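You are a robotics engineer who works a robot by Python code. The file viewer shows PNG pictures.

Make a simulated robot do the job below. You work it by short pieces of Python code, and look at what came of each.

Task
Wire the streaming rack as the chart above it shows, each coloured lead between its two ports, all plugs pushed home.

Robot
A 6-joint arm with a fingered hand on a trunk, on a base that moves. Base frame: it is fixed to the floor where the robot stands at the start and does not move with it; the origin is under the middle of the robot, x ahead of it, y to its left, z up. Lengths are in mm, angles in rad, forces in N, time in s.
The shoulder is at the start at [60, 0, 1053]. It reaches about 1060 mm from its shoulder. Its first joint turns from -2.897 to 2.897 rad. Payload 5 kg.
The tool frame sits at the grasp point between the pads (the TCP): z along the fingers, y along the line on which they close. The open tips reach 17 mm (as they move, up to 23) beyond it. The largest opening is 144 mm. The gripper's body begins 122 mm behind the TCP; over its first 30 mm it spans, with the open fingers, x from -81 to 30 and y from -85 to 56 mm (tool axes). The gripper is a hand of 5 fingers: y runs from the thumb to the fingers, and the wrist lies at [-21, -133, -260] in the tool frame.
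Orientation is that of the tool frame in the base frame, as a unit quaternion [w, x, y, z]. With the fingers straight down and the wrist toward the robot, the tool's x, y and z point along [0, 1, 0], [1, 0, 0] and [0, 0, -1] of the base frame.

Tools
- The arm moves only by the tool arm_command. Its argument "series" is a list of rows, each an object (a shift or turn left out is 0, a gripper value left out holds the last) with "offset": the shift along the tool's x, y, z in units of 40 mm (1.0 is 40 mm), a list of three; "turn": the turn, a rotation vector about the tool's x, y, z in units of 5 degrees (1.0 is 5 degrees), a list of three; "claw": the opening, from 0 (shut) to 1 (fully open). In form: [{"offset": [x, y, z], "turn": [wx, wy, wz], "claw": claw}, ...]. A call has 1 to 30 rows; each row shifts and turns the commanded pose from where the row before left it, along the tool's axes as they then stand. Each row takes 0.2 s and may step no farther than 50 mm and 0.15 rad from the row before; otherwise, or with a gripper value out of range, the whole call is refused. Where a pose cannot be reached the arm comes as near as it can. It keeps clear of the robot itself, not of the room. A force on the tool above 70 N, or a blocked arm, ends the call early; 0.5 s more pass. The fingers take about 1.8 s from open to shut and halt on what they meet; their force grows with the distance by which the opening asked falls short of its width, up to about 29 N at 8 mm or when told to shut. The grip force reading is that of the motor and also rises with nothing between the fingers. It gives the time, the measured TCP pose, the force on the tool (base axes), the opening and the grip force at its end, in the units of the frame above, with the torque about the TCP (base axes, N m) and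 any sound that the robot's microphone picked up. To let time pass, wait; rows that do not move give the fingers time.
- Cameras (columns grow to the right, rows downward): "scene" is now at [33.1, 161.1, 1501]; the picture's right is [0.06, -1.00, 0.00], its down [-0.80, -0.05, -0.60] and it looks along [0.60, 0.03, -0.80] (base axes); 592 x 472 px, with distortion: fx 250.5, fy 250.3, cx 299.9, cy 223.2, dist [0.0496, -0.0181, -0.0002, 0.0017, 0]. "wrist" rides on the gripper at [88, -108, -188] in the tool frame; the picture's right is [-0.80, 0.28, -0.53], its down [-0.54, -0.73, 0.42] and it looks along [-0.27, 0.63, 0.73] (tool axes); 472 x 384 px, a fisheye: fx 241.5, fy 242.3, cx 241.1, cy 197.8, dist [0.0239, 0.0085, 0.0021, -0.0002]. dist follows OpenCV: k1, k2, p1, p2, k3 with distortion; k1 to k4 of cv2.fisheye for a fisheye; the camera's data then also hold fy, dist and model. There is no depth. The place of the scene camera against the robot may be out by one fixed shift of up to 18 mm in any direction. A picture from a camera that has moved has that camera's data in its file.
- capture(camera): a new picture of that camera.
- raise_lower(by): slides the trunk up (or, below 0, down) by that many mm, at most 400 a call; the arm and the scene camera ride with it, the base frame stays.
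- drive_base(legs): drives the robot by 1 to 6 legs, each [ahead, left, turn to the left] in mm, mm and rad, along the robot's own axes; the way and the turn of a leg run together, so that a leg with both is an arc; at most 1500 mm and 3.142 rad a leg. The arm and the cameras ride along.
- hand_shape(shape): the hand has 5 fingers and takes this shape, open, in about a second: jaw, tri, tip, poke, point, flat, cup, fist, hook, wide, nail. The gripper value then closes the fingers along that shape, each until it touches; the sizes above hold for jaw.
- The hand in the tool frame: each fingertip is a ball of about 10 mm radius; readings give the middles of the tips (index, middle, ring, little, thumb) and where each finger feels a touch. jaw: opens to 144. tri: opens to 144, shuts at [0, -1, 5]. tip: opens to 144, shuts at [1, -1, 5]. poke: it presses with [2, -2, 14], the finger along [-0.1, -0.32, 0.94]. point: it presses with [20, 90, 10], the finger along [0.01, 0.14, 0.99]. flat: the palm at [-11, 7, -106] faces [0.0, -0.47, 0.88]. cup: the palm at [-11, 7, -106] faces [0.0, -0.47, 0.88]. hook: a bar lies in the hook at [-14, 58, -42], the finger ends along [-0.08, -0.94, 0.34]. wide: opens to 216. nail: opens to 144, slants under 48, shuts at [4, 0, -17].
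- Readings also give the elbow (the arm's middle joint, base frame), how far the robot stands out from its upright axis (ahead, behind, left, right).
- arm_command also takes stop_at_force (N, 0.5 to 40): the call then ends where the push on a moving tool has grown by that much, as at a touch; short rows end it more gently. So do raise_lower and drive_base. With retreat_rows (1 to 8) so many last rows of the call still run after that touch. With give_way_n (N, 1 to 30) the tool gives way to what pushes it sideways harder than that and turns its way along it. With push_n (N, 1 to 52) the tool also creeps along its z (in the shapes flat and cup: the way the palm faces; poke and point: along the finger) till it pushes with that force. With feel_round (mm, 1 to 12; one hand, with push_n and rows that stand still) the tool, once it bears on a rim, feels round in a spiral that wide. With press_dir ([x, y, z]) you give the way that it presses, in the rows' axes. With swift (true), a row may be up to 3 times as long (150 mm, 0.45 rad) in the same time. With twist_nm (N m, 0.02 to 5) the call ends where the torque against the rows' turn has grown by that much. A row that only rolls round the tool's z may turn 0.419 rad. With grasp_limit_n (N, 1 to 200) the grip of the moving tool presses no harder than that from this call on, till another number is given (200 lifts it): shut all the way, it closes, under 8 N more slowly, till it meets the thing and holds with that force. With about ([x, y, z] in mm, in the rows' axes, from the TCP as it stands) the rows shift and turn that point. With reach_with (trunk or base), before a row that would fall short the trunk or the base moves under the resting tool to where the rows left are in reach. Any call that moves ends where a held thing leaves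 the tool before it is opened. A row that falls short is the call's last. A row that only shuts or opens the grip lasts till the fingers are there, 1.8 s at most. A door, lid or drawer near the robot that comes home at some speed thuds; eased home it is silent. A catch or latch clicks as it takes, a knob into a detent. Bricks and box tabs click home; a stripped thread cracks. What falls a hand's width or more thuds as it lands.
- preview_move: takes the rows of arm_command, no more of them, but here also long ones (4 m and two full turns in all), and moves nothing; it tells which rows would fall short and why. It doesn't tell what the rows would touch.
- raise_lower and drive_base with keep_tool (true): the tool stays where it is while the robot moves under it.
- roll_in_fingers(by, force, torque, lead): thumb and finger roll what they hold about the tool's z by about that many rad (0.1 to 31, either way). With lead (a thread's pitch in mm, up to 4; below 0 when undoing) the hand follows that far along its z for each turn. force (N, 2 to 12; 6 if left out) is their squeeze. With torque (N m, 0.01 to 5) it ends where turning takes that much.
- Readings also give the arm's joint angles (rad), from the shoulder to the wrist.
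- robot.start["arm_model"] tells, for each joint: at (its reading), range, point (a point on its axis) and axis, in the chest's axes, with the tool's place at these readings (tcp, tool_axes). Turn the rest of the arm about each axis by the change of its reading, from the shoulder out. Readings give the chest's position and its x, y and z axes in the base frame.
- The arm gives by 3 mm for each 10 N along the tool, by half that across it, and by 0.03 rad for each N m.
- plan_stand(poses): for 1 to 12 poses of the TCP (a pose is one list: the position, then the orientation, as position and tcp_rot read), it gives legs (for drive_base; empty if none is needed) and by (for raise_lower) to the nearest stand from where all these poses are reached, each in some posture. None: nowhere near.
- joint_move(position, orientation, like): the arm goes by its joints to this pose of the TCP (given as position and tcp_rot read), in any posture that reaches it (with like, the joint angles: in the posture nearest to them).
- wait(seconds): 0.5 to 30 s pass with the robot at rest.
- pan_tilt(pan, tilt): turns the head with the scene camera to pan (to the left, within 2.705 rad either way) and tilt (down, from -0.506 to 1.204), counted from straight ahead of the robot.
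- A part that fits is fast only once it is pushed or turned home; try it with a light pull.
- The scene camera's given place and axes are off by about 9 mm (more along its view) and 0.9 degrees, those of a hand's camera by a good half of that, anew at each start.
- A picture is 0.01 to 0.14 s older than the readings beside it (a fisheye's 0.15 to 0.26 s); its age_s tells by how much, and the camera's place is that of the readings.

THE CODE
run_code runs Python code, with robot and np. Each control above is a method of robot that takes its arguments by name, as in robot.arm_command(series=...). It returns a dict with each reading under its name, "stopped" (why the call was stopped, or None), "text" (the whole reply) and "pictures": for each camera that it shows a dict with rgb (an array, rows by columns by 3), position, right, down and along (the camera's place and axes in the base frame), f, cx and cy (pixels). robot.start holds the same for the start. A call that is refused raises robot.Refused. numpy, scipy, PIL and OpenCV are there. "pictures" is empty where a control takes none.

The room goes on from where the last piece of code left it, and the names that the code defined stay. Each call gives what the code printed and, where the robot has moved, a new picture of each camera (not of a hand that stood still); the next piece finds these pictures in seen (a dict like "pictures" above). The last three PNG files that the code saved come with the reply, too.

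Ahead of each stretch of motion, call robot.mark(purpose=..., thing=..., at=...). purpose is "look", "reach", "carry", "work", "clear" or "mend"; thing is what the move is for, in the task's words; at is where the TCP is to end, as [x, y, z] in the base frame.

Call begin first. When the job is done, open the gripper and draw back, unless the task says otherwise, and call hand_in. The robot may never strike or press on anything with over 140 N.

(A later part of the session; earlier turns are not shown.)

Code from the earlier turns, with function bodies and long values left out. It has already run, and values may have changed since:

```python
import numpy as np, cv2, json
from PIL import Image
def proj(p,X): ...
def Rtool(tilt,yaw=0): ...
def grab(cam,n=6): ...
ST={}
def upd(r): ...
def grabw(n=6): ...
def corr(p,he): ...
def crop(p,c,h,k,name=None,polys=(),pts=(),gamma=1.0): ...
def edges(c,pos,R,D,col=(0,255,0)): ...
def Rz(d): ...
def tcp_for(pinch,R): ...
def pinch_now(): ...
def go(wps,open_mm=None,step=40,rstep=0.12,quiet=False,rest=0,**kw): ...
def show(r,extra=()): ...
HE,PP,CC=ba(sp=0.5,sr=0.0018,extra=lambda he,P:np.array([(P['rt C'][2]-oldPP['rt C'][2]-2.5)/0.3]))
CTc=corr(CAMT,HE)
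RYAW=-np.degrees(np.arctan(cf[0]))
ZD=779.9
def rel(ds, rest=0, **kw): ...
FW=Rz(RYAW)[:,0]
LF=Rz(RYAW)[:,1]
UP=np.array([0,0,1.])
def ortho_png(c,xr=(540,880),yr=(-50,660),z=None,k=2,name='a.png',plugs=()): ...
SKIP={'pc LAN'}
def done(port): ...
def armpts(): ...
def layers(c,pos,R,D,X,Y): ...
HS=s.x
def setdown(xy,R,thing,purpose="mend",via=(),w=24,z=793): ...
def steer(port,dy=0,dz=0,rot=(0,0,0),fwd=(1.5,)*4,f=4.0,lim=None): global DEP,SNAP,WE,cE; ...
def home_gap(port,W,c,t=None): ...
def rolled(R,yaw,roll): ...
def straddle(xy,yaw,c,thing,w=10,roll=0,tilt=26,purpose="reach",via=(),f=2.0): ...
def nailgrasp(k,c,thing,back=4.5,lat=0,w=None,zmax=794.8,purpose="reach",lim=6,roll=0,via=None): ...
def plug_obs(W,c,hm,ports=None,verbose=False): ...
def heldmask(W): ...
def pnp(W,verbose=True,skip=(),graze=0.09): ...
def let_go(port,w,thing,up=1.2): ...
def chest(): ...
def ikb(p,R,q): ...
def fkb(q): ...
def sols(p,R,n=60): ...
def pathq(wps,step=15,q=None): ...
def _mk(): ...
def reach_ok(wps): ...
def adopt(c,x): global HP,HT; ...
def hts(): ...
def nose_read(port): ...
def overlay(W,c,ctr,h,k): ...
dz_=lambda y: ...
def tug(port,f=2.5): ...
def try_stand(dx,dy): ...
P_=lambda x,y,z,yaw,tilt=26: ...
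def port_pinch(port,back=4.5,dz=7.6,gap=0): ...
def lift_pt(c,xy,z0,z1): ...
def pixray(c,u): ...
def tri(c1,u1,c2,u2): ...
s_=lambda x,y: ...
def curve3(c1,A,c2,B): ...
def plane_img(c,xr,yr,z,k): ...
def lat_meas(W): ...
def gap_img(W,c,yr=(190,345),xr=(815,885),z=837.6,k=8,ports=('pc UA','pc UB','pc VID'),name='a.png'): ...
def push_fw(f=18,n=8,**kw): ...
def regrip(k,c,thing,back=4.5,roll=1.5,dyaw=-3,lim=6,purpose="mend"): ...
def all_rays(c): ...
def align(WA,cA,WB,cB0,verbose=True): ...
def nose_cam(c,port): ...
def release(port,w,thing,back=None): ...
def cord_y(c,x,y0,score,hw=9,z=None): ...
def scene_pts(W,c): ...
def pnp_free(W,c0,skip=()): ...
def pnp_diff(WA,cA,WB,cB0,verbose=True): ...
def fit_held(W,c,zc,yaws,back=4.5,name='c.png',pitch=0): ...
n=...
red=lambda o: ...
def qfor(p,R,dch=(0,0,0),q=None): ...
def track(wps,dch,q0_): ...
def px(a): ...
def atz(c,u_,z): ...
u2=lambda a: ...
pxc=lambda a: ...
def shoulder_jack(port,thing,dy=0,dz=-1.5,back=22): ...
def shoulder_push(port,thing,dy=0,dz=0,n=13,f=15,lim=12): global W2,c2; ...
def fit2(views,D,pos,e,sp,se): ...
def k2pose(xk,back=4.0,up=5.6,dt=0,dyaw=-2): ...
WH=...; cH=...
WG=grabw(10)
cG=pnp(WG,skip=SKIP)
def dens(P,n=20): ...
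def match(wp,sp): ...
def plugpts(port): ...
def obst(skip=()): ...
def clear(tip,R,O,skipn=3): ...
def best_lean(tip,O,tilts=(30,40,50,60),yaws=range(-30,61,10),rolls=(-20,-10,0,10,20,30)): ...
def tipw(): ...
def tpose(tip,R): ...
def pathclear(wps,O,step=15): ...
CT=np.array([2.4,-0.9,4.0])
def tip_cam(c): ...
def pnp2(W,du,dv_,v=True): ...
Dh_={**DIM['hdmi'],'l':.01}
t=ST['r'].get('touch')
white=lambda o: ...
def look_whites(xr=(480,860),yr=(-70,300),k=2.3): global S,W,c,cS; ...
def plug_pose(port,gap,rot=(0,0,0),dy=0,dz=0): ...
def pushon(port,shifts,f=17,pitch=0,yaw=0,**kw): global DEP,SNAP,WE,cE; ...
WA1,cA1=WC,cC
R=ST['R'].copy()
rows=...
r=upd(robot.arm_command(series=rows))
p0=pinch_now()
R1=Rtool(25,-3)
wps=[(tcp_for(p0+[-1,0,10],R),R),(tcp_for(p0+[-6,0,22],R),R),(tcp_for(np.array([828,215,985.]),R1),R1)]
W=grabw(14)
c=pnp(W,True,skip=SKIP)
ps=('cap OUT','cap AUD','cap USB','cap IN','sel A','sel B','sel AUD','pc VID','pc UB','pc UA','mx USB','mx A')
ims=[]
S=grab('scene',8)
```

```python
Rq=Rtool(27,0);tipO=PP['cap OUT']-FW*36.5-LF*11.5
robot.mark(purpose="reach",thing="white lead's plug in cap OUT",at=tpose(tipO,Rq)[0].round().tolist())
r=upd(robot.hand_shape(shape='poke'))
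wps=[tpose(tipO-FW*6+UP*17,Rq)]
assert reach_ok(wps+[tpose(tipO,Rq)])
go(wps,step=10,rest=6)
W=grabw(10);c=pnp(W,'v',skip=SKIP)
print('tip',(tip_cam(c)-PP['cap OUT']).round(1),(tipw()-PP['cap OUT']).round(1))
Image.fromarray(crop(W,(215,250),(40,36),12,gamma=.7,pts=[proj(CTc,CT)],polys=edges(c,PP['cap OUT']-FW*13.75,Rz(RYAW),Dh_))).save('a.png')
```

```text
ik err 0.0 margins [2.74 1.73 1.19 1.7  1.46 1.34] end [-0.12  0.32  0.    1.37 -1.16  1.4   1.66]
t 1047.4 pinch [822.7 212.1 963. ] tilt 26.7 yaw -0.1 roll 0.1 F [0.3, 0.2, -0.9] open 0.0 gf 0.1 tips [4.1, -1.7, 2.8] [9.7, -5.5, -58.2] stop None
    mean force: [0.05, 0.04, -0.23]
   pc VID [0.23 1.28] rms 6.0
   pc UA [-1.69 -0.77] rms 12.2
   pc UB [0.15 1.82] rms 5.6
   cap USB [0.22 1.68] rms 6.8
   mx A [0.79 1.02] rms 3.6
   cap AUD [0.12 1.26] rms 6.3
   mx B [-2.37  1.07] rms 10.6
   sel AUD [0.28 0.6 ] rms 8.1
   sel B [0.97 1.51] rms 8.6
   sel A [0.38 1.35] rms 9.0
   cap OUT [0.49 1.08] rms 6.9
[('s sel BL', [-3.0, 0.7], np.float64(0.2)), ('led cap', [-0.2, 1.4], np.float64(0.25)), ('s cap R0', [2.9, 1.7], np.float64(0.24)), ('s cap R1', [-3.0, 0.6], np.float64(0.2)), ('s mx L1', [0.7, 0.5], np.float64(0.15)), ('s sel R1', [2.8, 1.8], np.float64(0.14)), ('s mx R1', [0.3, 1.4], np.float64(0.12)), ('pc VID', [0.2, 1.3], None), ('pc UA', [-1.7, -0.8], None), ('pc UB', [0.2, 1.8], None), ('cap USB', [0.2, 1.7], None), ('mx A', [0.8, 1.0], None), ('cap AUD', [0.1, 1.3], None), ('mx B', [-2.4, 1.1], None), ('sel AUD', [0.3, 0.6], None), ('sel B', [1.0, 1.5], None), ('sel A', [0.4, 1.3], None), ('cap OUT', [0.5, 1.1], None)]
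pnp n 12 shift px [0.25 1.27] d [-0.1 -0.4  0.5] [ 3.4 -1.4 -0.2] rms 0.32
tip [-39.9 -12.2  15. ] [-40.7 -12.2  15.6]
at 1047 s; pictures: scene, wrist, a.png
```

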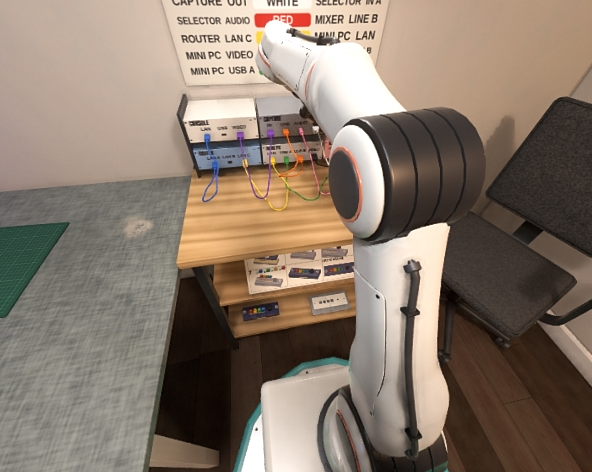

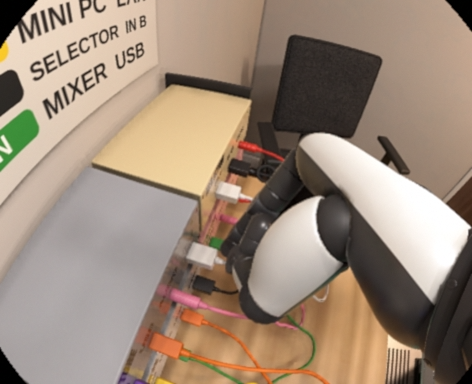

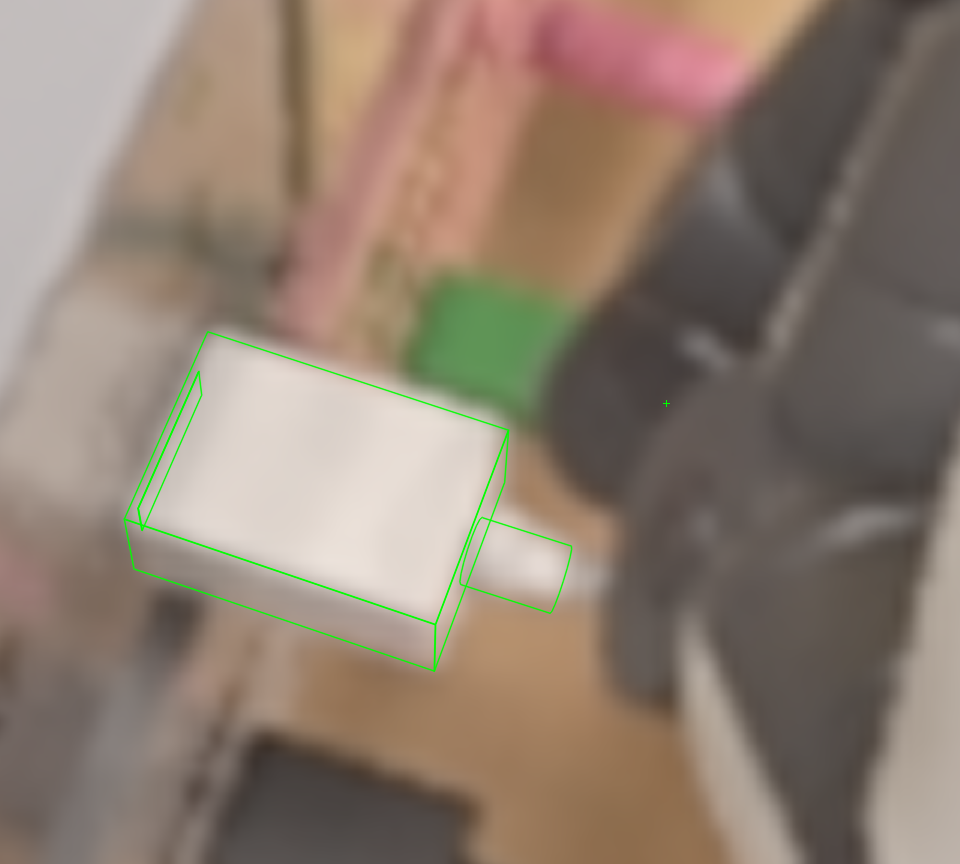

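```python
Wpre,cpre=W,c
d=np.array([-2.5,0.3,-15.3])
robot.mark(purpose="work",thing="white lead's plug in cap OUT",at=tpose(tipO,Rq)[0].round().tolist())
r=rel([np.r_[d[:2]*.7,d[2]*.25],np.r_[d[:2]*.3,d[2]*.3],[0,0,d[2]*.25],[0,0,d[2]*.2]]+[FW*2]*2+[FW*1.5]*4,stop_at_force=3.2)
Wt=grabw(8);ct=pnp(Wt,skip=SKIP);print('tip',(tip_cam(ct)-PP['cap OUT']).round(1),(tipw()-PP['cap OUT']).round(1))
t=ST['r']['touch'][0];n=None if t is None else ST['R']@(np.array(t)-ST['r']['fingertips'][0]);print('normal',n)
if n is not None and n[0]>0.7*np.linalg.norm(n):
    R=ST['R'];dv=FW+0.22*LF;dv/=np.linalg.norm(dv)
    r=upd(robot.arm_command(series=[{}]*8,push_n=14,press_dir=(R.T@dv).tolist()));show(r,('torque',))
W=grabw(10);c=pnp(W,skip=SKIP)
for p in ('cap OUT','sel A','sel B','cap AUD','cap USB','pc VID','pc UB'): print(p,home_gap(p,Wpre,cpre),home_gap(p,Wt,ct),home_gap(p,W,c))
Image.fromarray(np.hstack([crop(q,proj(cq,PP['cap OUT']-FW*12),(28,28),12,gamma=.9) for q,cq in ((Wt,ct),(W,c))])).save('a.png')
```

```text
t 1049.7 pinch [826.1 212.5 947. ] tilt 26.7 yaw -0.1 roll 0.1 F [0.7, 0.3, 0.0] open 0.0 gf 0.0 tips [3.3, 1.8, 4.2] [9.7, -5.5, -58.2] stop stopped in row 9: the force on the tool changed by as much as was asked; the commanded pose now lies on the row's line, as far along as the tool got
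    stopped in row 9: the force on the tool changed by as much as was asked; the commanded pose now lies on the row's line, as far along as the tool got
pnp n 10 shift px [0.16 0.58] d [-0.1 -0.4  0.4] [ 1.  -1.3 -1.3] rms 0.35
tip [-37.2 -12.5  -0.5] [-37.3 -11.8  -0.4]
Traceback (most recent call last):
  File "code434", line 6, in <module>
    t=ST['r']['touch'][0];n=None if t is None else ST['R']@(np.array(t)-ST['r']['fingertips'][0]);print('normal',n)
      ~~~~~~~^^^^^^^^^
KeyError: 'touch'
at 1050 s; pictures: scene, wrist
```

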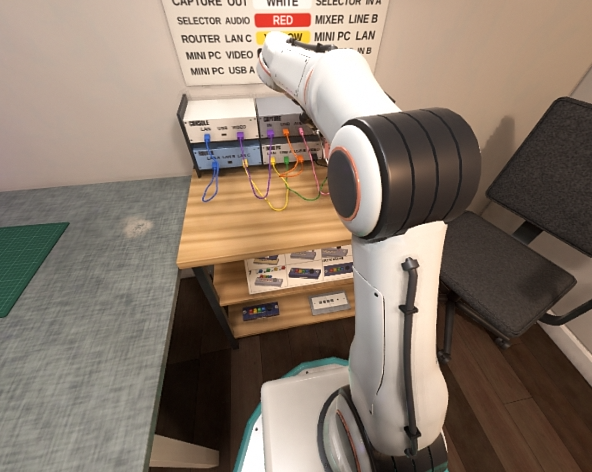

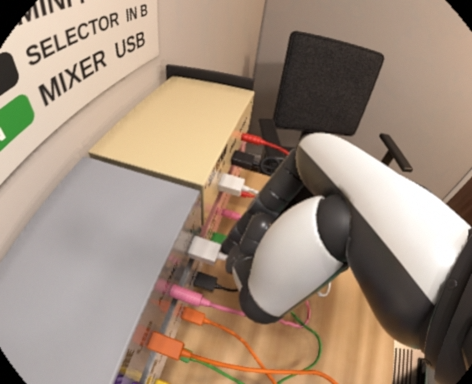

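```python
R=ST['R'];dv=FW+0.25*LF;dv/=np.linalg.norm(dv)
r=upd(robot.arm_command(series=[{}]*8,push_n=14,press_dir=(R.T@dv).tolist()));show(r,('torque',))
W=grabw(10);c=pnp(W,skip=SKIP)
for p in ('cap OUT','sel A','sel B','cap AUD','cap USB','pc VID','pc UB'): print(p,home_gap(p,Wpre,cpre),home_gap(p,Wt,ct),home_gap(p,W,c))
Image.fromarray(np.hstack([crop(q,proj(cq,PP['cap OUT']-FW*12),(28,28),12,gamma=.9) for q,cq in ((Wt,ct),(W,c))])).save('a.png')
```

```text
t 1051.8 pinch [829.3 210.6 947.1] tilt 26.6 yaw -0.4 roll 0.0 F [-10.7, -5.0, 1.0] open 0.0 gf 0.0 tips [3.5, 1.4, 5.7] [8.9, -3.9, -57.9] stop None
    mean force: [-9.84, -3.81, 0.27]
    torque: [-0.02, 0.0, 0.03]
    touch: [[6.9, -3.8, 7.1], -, -, -, -]
pnp n 10 shift px [1.02 0.48] d [-0.6 -0.7 -0.3] [ 0.2 -1.9 -0.1] rms 0.4
cap OUT (-0.0, 5.8) (0.7, 5.2) (0.1, 4.9)
sel A (0.0, 7.1) (-0.4, 8.1) (-0.7, 8.1)
sel B (0.8, 8.0) (1.1, 8.3) (1.1, 7.8)
cap AUD (-0.4, 5.9) (-0.3, 5.2) (-0.2, 4.9)
cap USB (-0.3, 6.5) (-0.6, 5.8) (-0.6, 6.1)
pc VID (0.1, 5.9) (0.1, 5.7) (-0.1, 5.7)
pc UB (0.8, 5.6) (0.8, 5.2) (1.0, 5.2)
at 1052 s; pictures: scene, wrist, a.png
```

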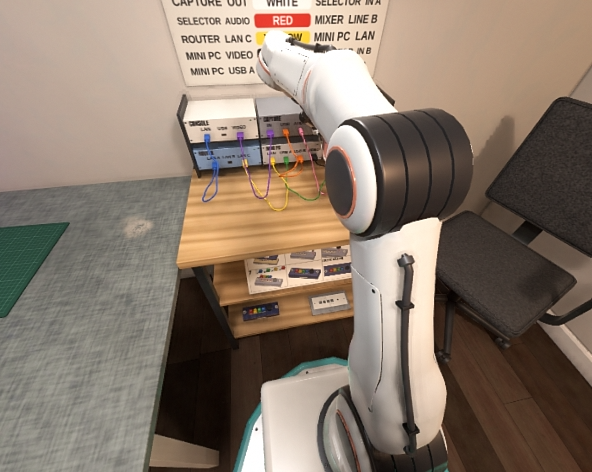

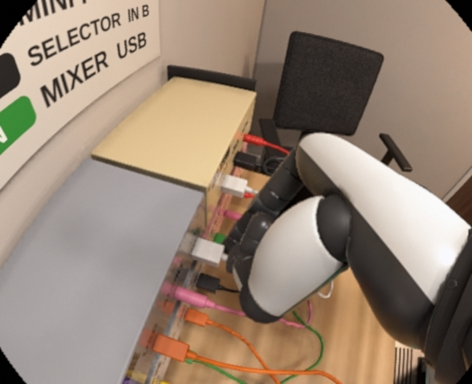

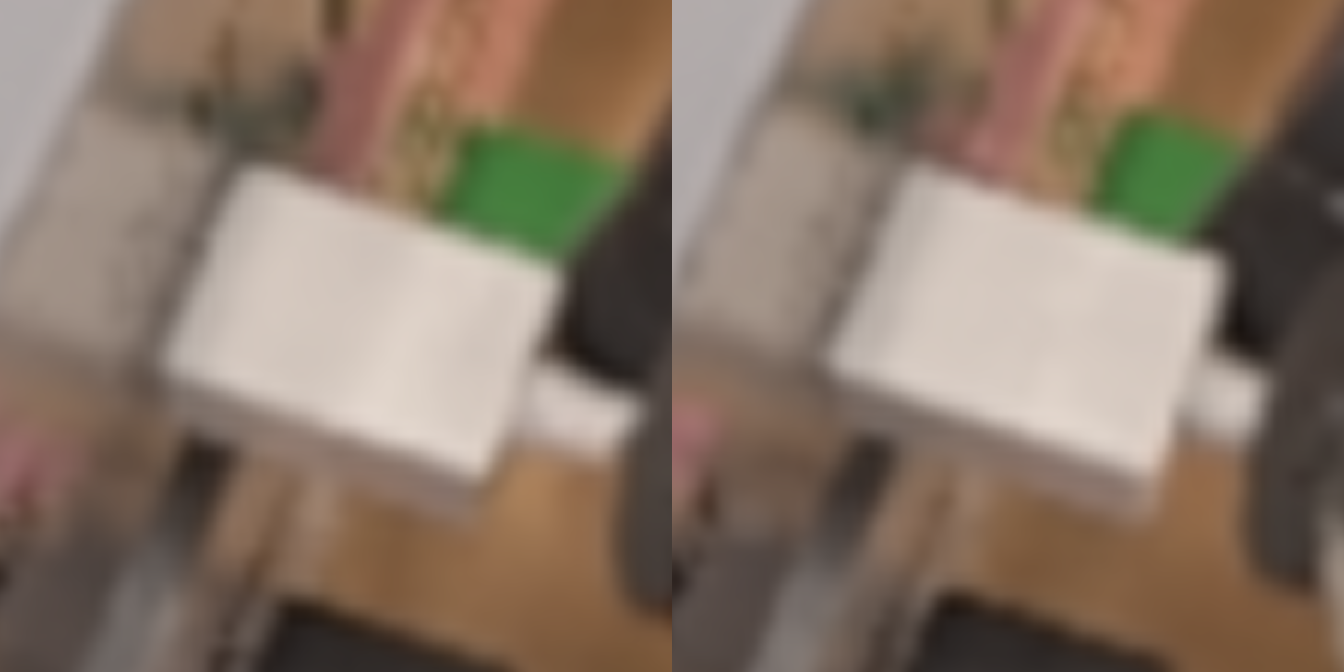

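```python
t0=tipw();ST['p']=ST['p']+dv*2.2
Rb=rolled(Rtool(23,0),0,-9);tipB=PP['sel B']-FW*36+LF*12+UP*3
wps=[tpose(t0-FW*7-LF*1.5,ST['R']),tpose(t0+[-9,-6,20],ST['R']),tpose([828,190,962],Rq),tpose([834,112,962],Rb),tpose(tipB-FW*2.5+UP*17,Rb)]
assert reach_ok(wps+[tpose(tipB,Rb)])
robot.mark(purpose="reach",thing="black lead's plug in sel B",at=tpose(tipB,Rb)[0].round().tolist())
go(wps,step=20,rest=2)
W=grabw(10);c=pnp(W,'v',skip=SKIP)
print('tip',(tip_cam(c)-PP['sel B']).round(1),(tipw()-PP['sel B']).round(1))
for p in ('sel B','sel A','sel AUD','mx A','mx B','mx USB','cap OUT','pc VID'):
    try: print(p,home_gap(p,W,c))
    except Exception as e: print(p,'-')
Image.fromarray(crop(W,(220,245),(40,36),12,gamma=.6,pts=[proj(CTc,CT)],polys=edges(c,PP['sel B']-FW*13.75,Rz(RYAW),Dh_))).save('a.png')
```

```text
ik err 0.0 margins [2.75 1.69 1.21 1.59 1.42 1.39] end [ 0.02  0.37  0.    1.34 -1.26  1.36  1.54]
t 1054.2 pinch [830.  104.2 970.1] tilt 23.7 yaw 0.3 roll 8.8 F [0.7, -1.3, 0.0] open 0.0 gf 0.0 tips [4.2, -0.7, 4.1] [8.9, -3.9, -57.9] stop None
    mean force: [0.17, 0.07, 0.17]
   mx A [0.69 1.04] rms 4.1
   mx USB [0.92 1.63] rms 4.6
   mx B [0.49 0.77] rms 6.6
   sel AUD [1.26 0.85] rms 7.6
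   sel B [2.26 1.98] rms 6.2
   sel A [1.16 1.94] rms 7.3
   cap OUT [1.42 3.06] rms 8.0
[('s sel TL', [1.0, 2.3], np.float64(0.21)), ('led cap', [1.0, 2.4], np.float64(0.22)), ('s pc R0', [0.5, -2.5], np.float64(0.15)), ('mx A', [0.7, 1.0], None), ('mx USB', [0.9, 1.6], None), ('mx B', [0.5, 0.8], None), ('sel AUD', [1.3, 0.8], None), ('sel B', [2.3, 2.0], None), ('sel A', [1.2, 1.9], None), ('cap OUT', [1.4, 3.1], None)]
pnp n 8 shift px [1.   1.79] d [-1.  -1.2  1.2] [ 0.6 -1.3 -0.4] rms 0.39
tip [-36.   15.1  20.5] [-37.2  15.6  22.1]
sel B (1.5, 5.7)
sel A (0.2, 6.0)
sel AUD (0.1, 7.4)
mx A (-0.4, 4.1)
mx B (-0.5, 6.0)
mx USB (0.1, 4.5)
cap OUT (0.5, 7.8)
pc VID (-3.7, 10.1)
at 1054 s; pictures: scene, wrist, a.png
```

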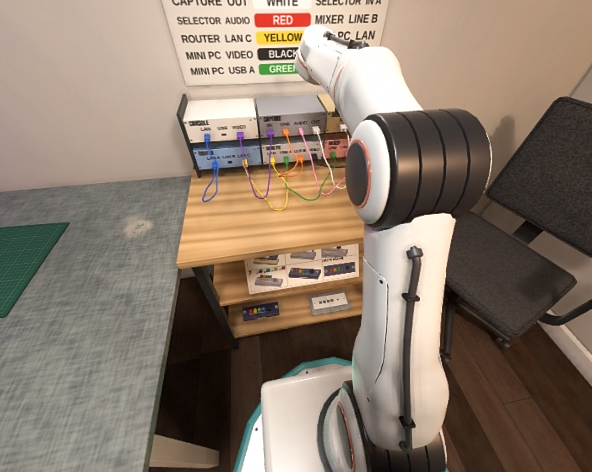

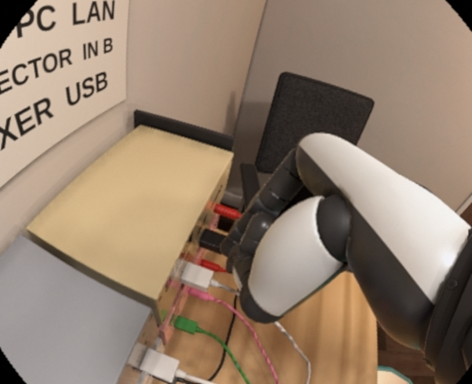

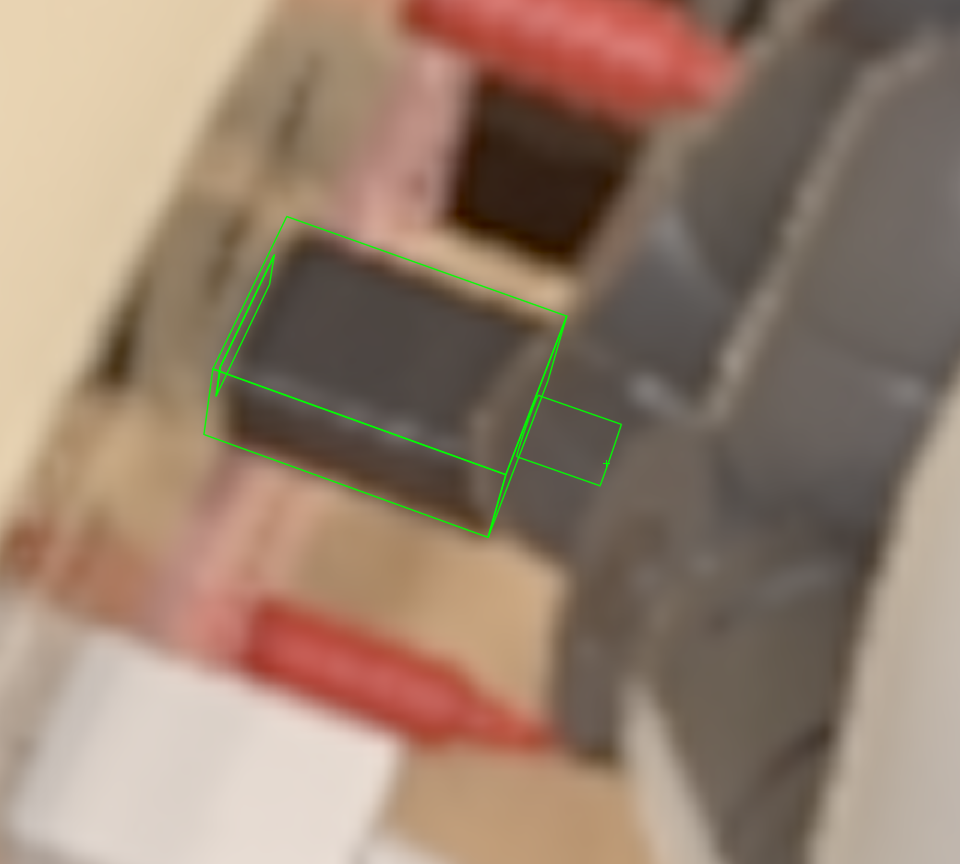

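```python
Wpre,cpre=W,c
d=np.array([-2.6,-4.2,-18.8])
robot.mark(purpose="work",thing="black lead's plug in sel B",at=tpose(tipB,Rb)[0].round().tolist())
r=rel([np.r_[d[:2]*.7,d[2]*.2],np.r_[d[:2]*.3,d[2]*.3],[0,0,d[2]*.25],[0,0,d[2]*.25]]+[FW*1.2]*5,stop_at_force=3.5)
Wt=grabw(8);ct=pnp(Wt,skip=SKIP|{'sel B'});print('tip',(tip_cam(ct)-PP['sel B']).round(1),(tipw()-PP['sel B']).round(1))
t=ST['r'].get('touch');print(t, None if not t or t[0] is None else ST['R']@(np.array(t[0])-ST['r']['fingertips'][0]))
Image.fromarray(crop(Wt,(220,245),(40,36),12,gamma=.6)).save('a.png')
```

```text
t 1055.6 pinch [826.6  98.2 956.1] tilt 23.7 yaw 0.3 roll 8.8 F [0.3, 1.2, 1.0] open 0.0 gf 0.1 tips [2.3, -1.0, 4.2] [9.2, -5.1, -58.2] stop stopped in row 5: the force on the tool changed by as much as was asked; the commanded pose now lies on the row's line, as far along as the tool got
    touch: [[5.9, 3.2, 14.2], -, -, -, -]
    stopped in row 5: the force on the tool changed by as much as was asked; the commanded pose now lies on the row's line, as far along as the tool got
pnp n 9 shift px [0.4  0.58] d [-0.2 -0.4  0.3] [-1.  -0.6  0. ] rms 0.3
tip [-38.6  11.5   9.1] [-40.6   9.6   8.1]
[[5.9, 3.2, 14.2], None, None, None, None] [ 7.31119078 -5.30513277 -7.00014684]
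at 1057 s; pictures: scene, wrist, a.png
```

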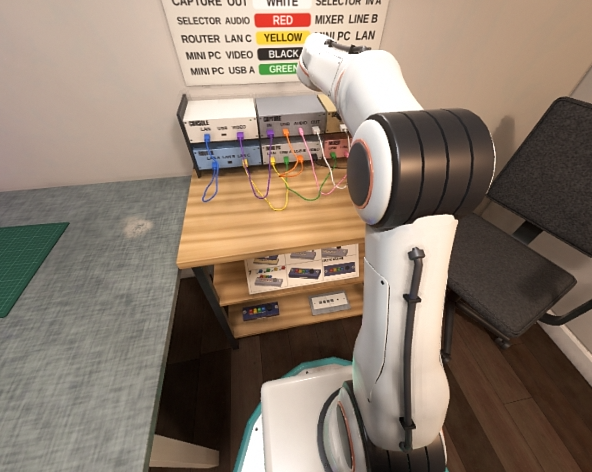

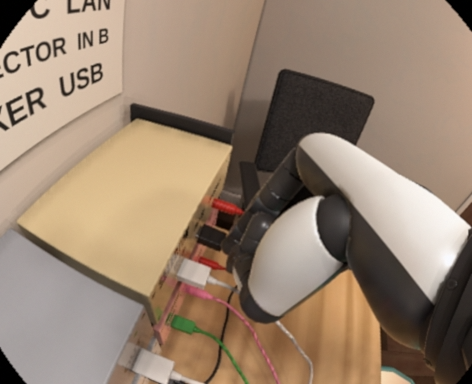

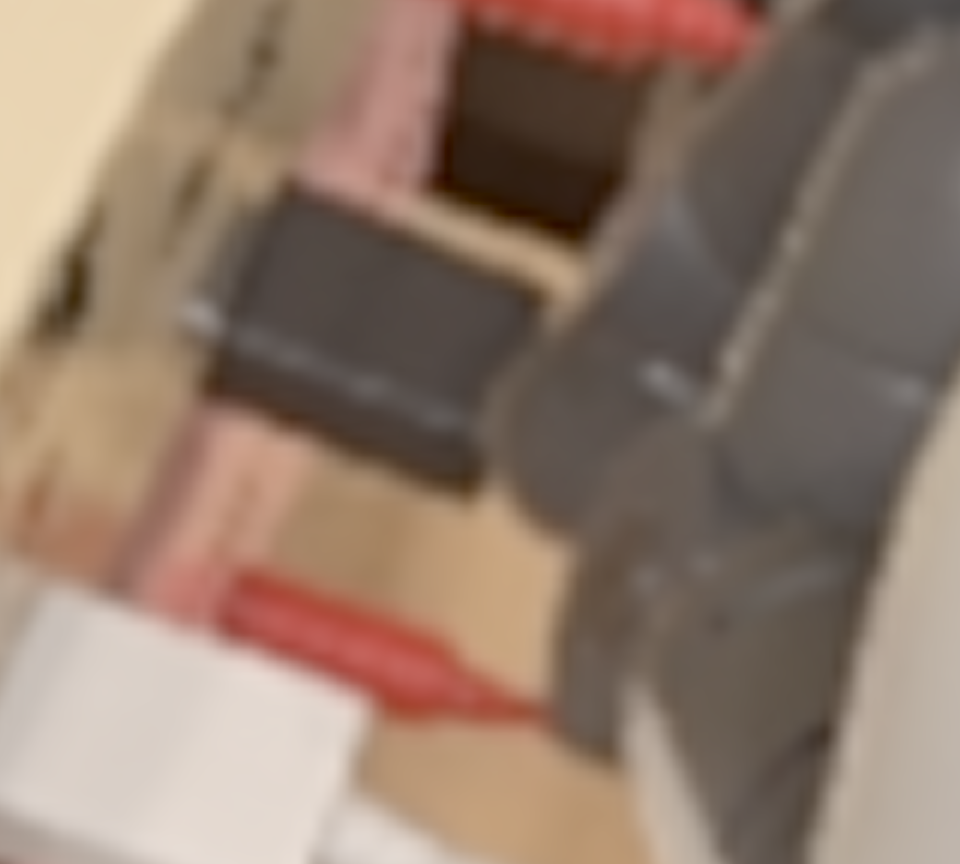

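```python
R=ST['R'];dv=FW-0.15*LF-0.2*UP;dv/=np.linalg.norm(dv)
rows=[{'offset':(R.T@(LF*.8-UP*.9)/40).tolist()}]*2+[{}]*8
r=upd(robot.arm_command(series=rows,push_n=14,press_dir=(R.T@dv).tolist()));show(r,('torque',))
W=grabw(10);c=pnp(W,skip=SKIP|{'sel B'});print('tip',(tip_cam(c)-PP['sel B']).round(1),(tipw()-PP['sel B']).round(1))
for p in ('sel B','sel A','sel AUD','cap OUT'): print(p,home_gap(p,Wpre,cpre),home_gap(p,Wt,ct),home_gap(p,W,c))
Image.fromarray(np.hstack([crop(q,proj(cq,PP['sel B']-FW*12),(28,28),12,gamma=.7) for q,cq in ((Wt,ct),(W,c))])).save('a.png')
```

```text
t 1059.2 pinch [848.6  98.2 951.5] tilt 23.7 yaw 0.3 roll 8.8 F [-0.3, -0.2, 0.1] open 0.0 gf 0.1 tips [3.5, 1.3, 4.6] [9.3, -4.1, -58.2] stop None
    mean force: [-0.48, -0.11, 1.75]
    torque: [0.02, 0.01, 0.01]
    heard: pop
pnp: too few
tip [-17.5   8.7   3.3] [-18.6   9.6   3.5]
sel B (1.5, 5.7) (2.2, 5.7) (4.0, 9.1)
sel A (0.2, 6.0) (-0.0, 6.5) (-2.0, 12.6)
sel AUD (0.1, 7.4) (-0.1, 6.5) (-0.3, 7.4)
cap OUT (0.5, 7.8) (0.3, 7.9) (1.1, 6.5)
at 1059 s; pictures: scene, wrist, a.png
```

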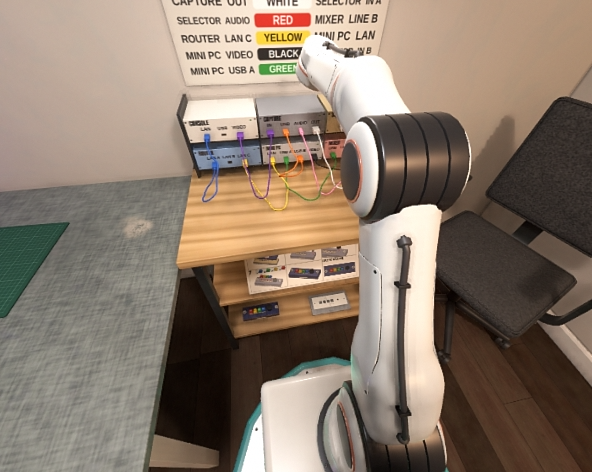

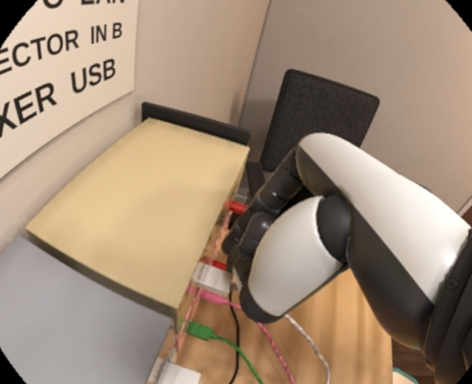

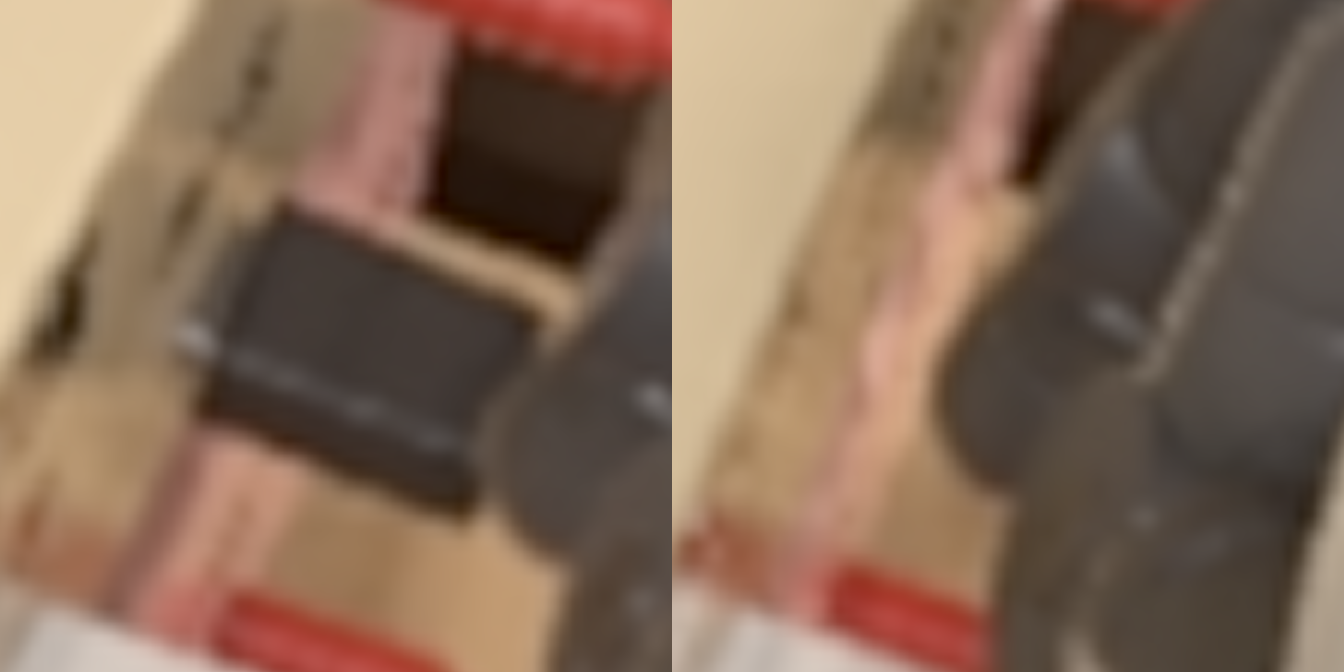

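```python
W=grabw(8);S=grab('scene',8);cS=corr(S,HS)
crop(W,(250,280),(90,100),5,'a.png',gamma=.6);print(ST['r']['text'])
```

```text
time: 1059.2
position: [852.8, 95.3, 934.7]
tcp_rot: [0.075, 0.976, 0.018, 0.203]
contact_force: [-0.3, -0.2, 0.1]
mean force: [-0.48, -0.11, 1.75]
torque: [0.02, 0.01, 0.01]
opening: 0.0
grasp_force: 0.1
shape: poke
fingertips: [[3.5, 1.3, 4.6], [-13.1, -5.6, -66.9], [-35.1, -9.9, -78.3], [-52.5, -12.3, -86.9], [9.3, -4.1, -58.2]]
joint angles: [0.03, 0.415, 0.0, 1.274, -1.255, 1.354, 1.522]
elbow: [317.7, 269.6, 1153.1]
joints allow a turn about the tool's z of: [0.698, -1.047]
trunk travel left (down, up): [-253.0, 337.0]
robot x, y, heading: [76.4, 273.3, 0.001]
stands out: [792.0, 319.0, 319.0, 319.0]
chest position: [78.9, 275.2, 844.2]
chest axes: [[1.0, 0.0046, -0.0013], [-0.0046, 1.0, -0.0002], [0.0013, 0.0002, 1.0]]
head pan, tilt: [-0.178, 0.798]
heard: pop
at 1059 s; pictures: a.png
```

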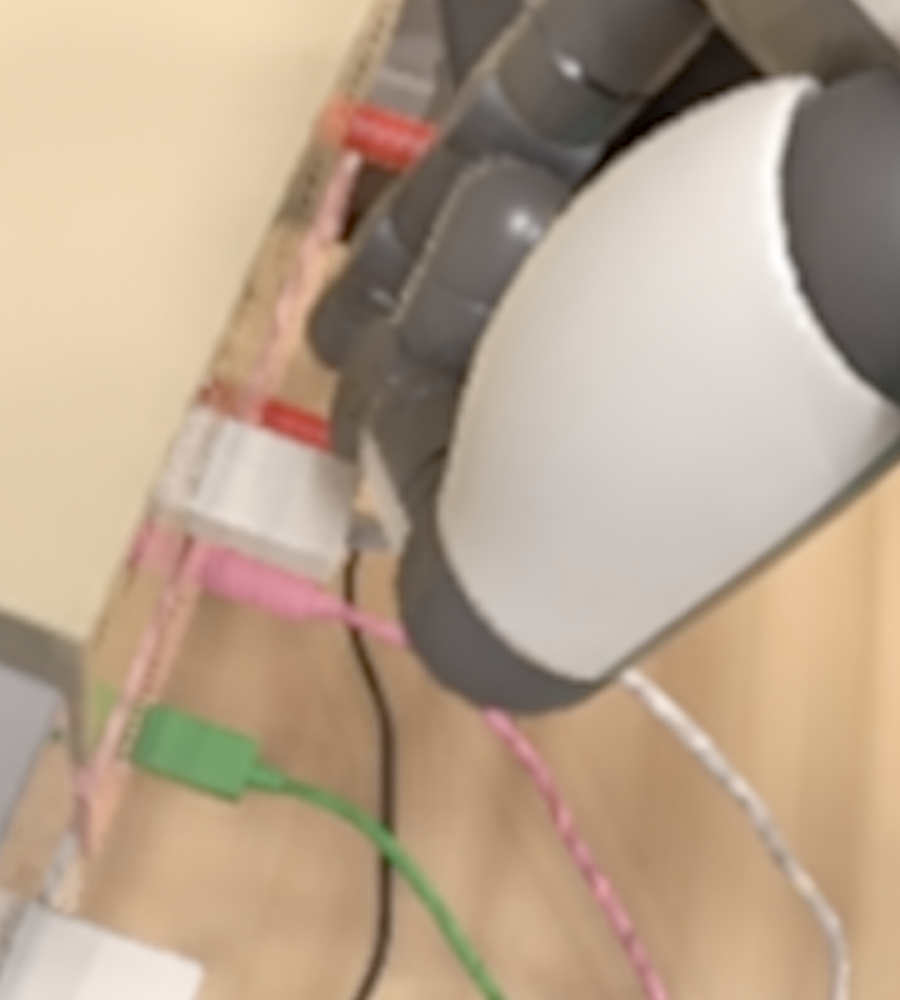

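```python
t0=tipw();Rv=Rtool(26,10)
wps=[tpose(t0+[-4,0,22],ST['R']),tpose(t0+[-25,5,42],ST['R']),tpose([745,110,975],Rv)]
assert reach_ok(wps)
robot.mark(purpose="mend",thing="black lead's plug, fallen out of sel B",at=wps[-1][0].round().tolist())
go(wps,step=20,rest=2)
W=grabw(10);c=pnp(W,skip=SKIP|{'sel B'});S=grab('scene',8);cS=corr(S,HS)
crop(W,(180,250),(100,100),5,'a.png',gamma=.7);
```

```text
ik err 0.0 margins [2.73 1.47 0.91 1.61 1.48 1.52] end [ 0.14  0.    0.    1.65 -0.91  1.12  1.34]
t 1061.8 pinch [735.  108.7 993. ] tilt 26.2 yaw 10.0 roll -0.0 F [-0.2, 0.9, 0.7] open 0.0 gf 0.1 tips [3.5, 1.3, 4.6] [9.3, -4.1, -58.2] stop None
    mean force: [-0.21, -0.31, -0.03]
pnp n 6 shift px [0.07 0.05] d [-0.2  0.2 -0. ] [ 1.7  0.2 -0.9] rms 0.13
at 1062 s; pictures: scene, wrist, a.png
```

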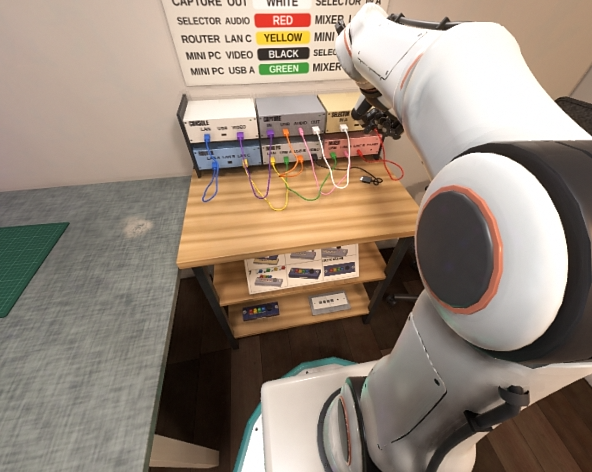

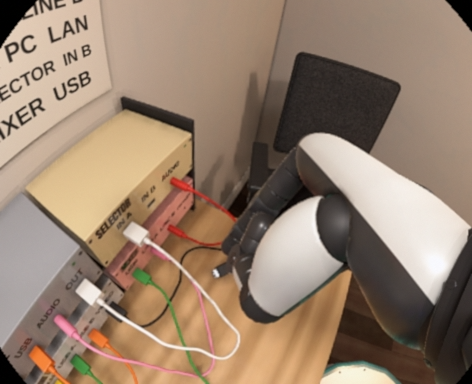

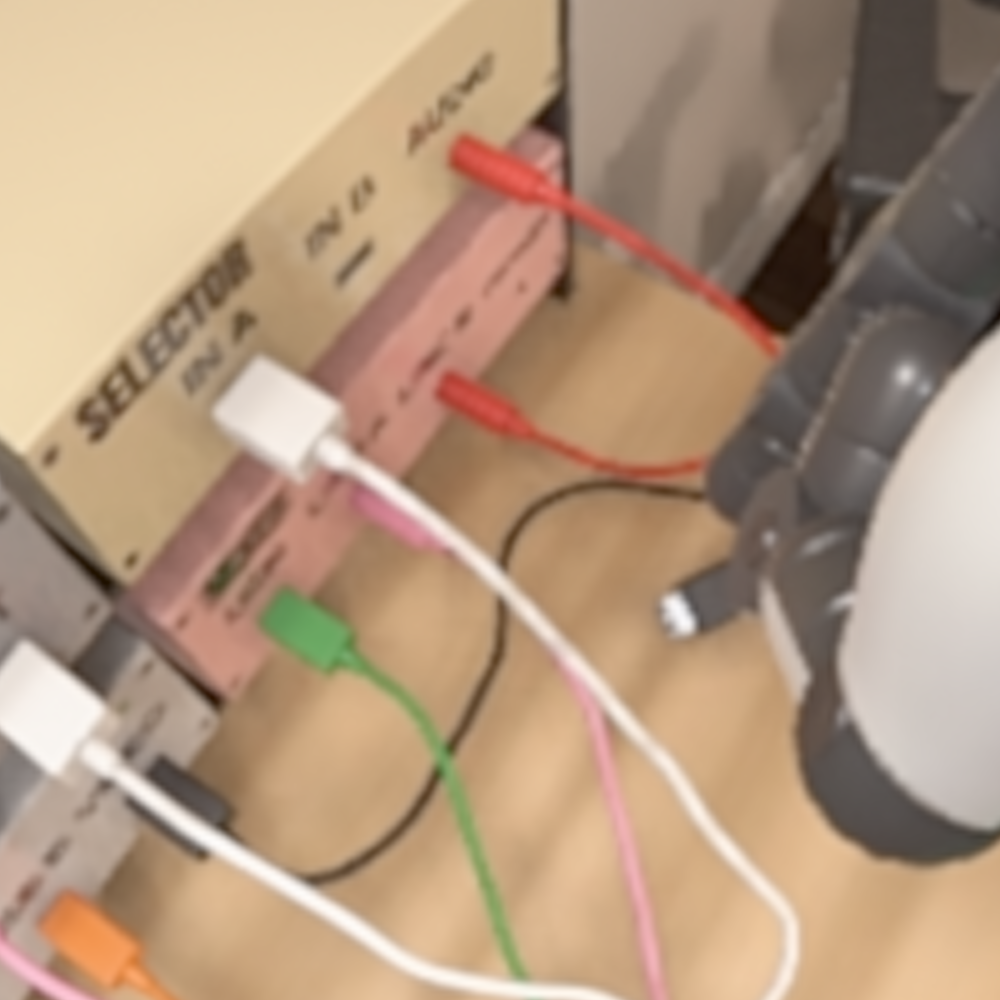

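```python
S=grab('scene',20);cS=corr(S,HS)
crop(S,(362,165),(50,38),14,'b.png',gamma=.7)
Image.fromarray(np.hstack([ortho_png(c,(620,880),(-60,260),ZD+5,2.8,None),ortho_png(cS,(620,880),(-60,260),ZD+5,2.8,None)])).save('a.png')
crop(W,(222,268),(24,22),16,'c.png',gamma=.6);
```

```text
at 1062 s; pictures: b.png, a.png, c.png
```

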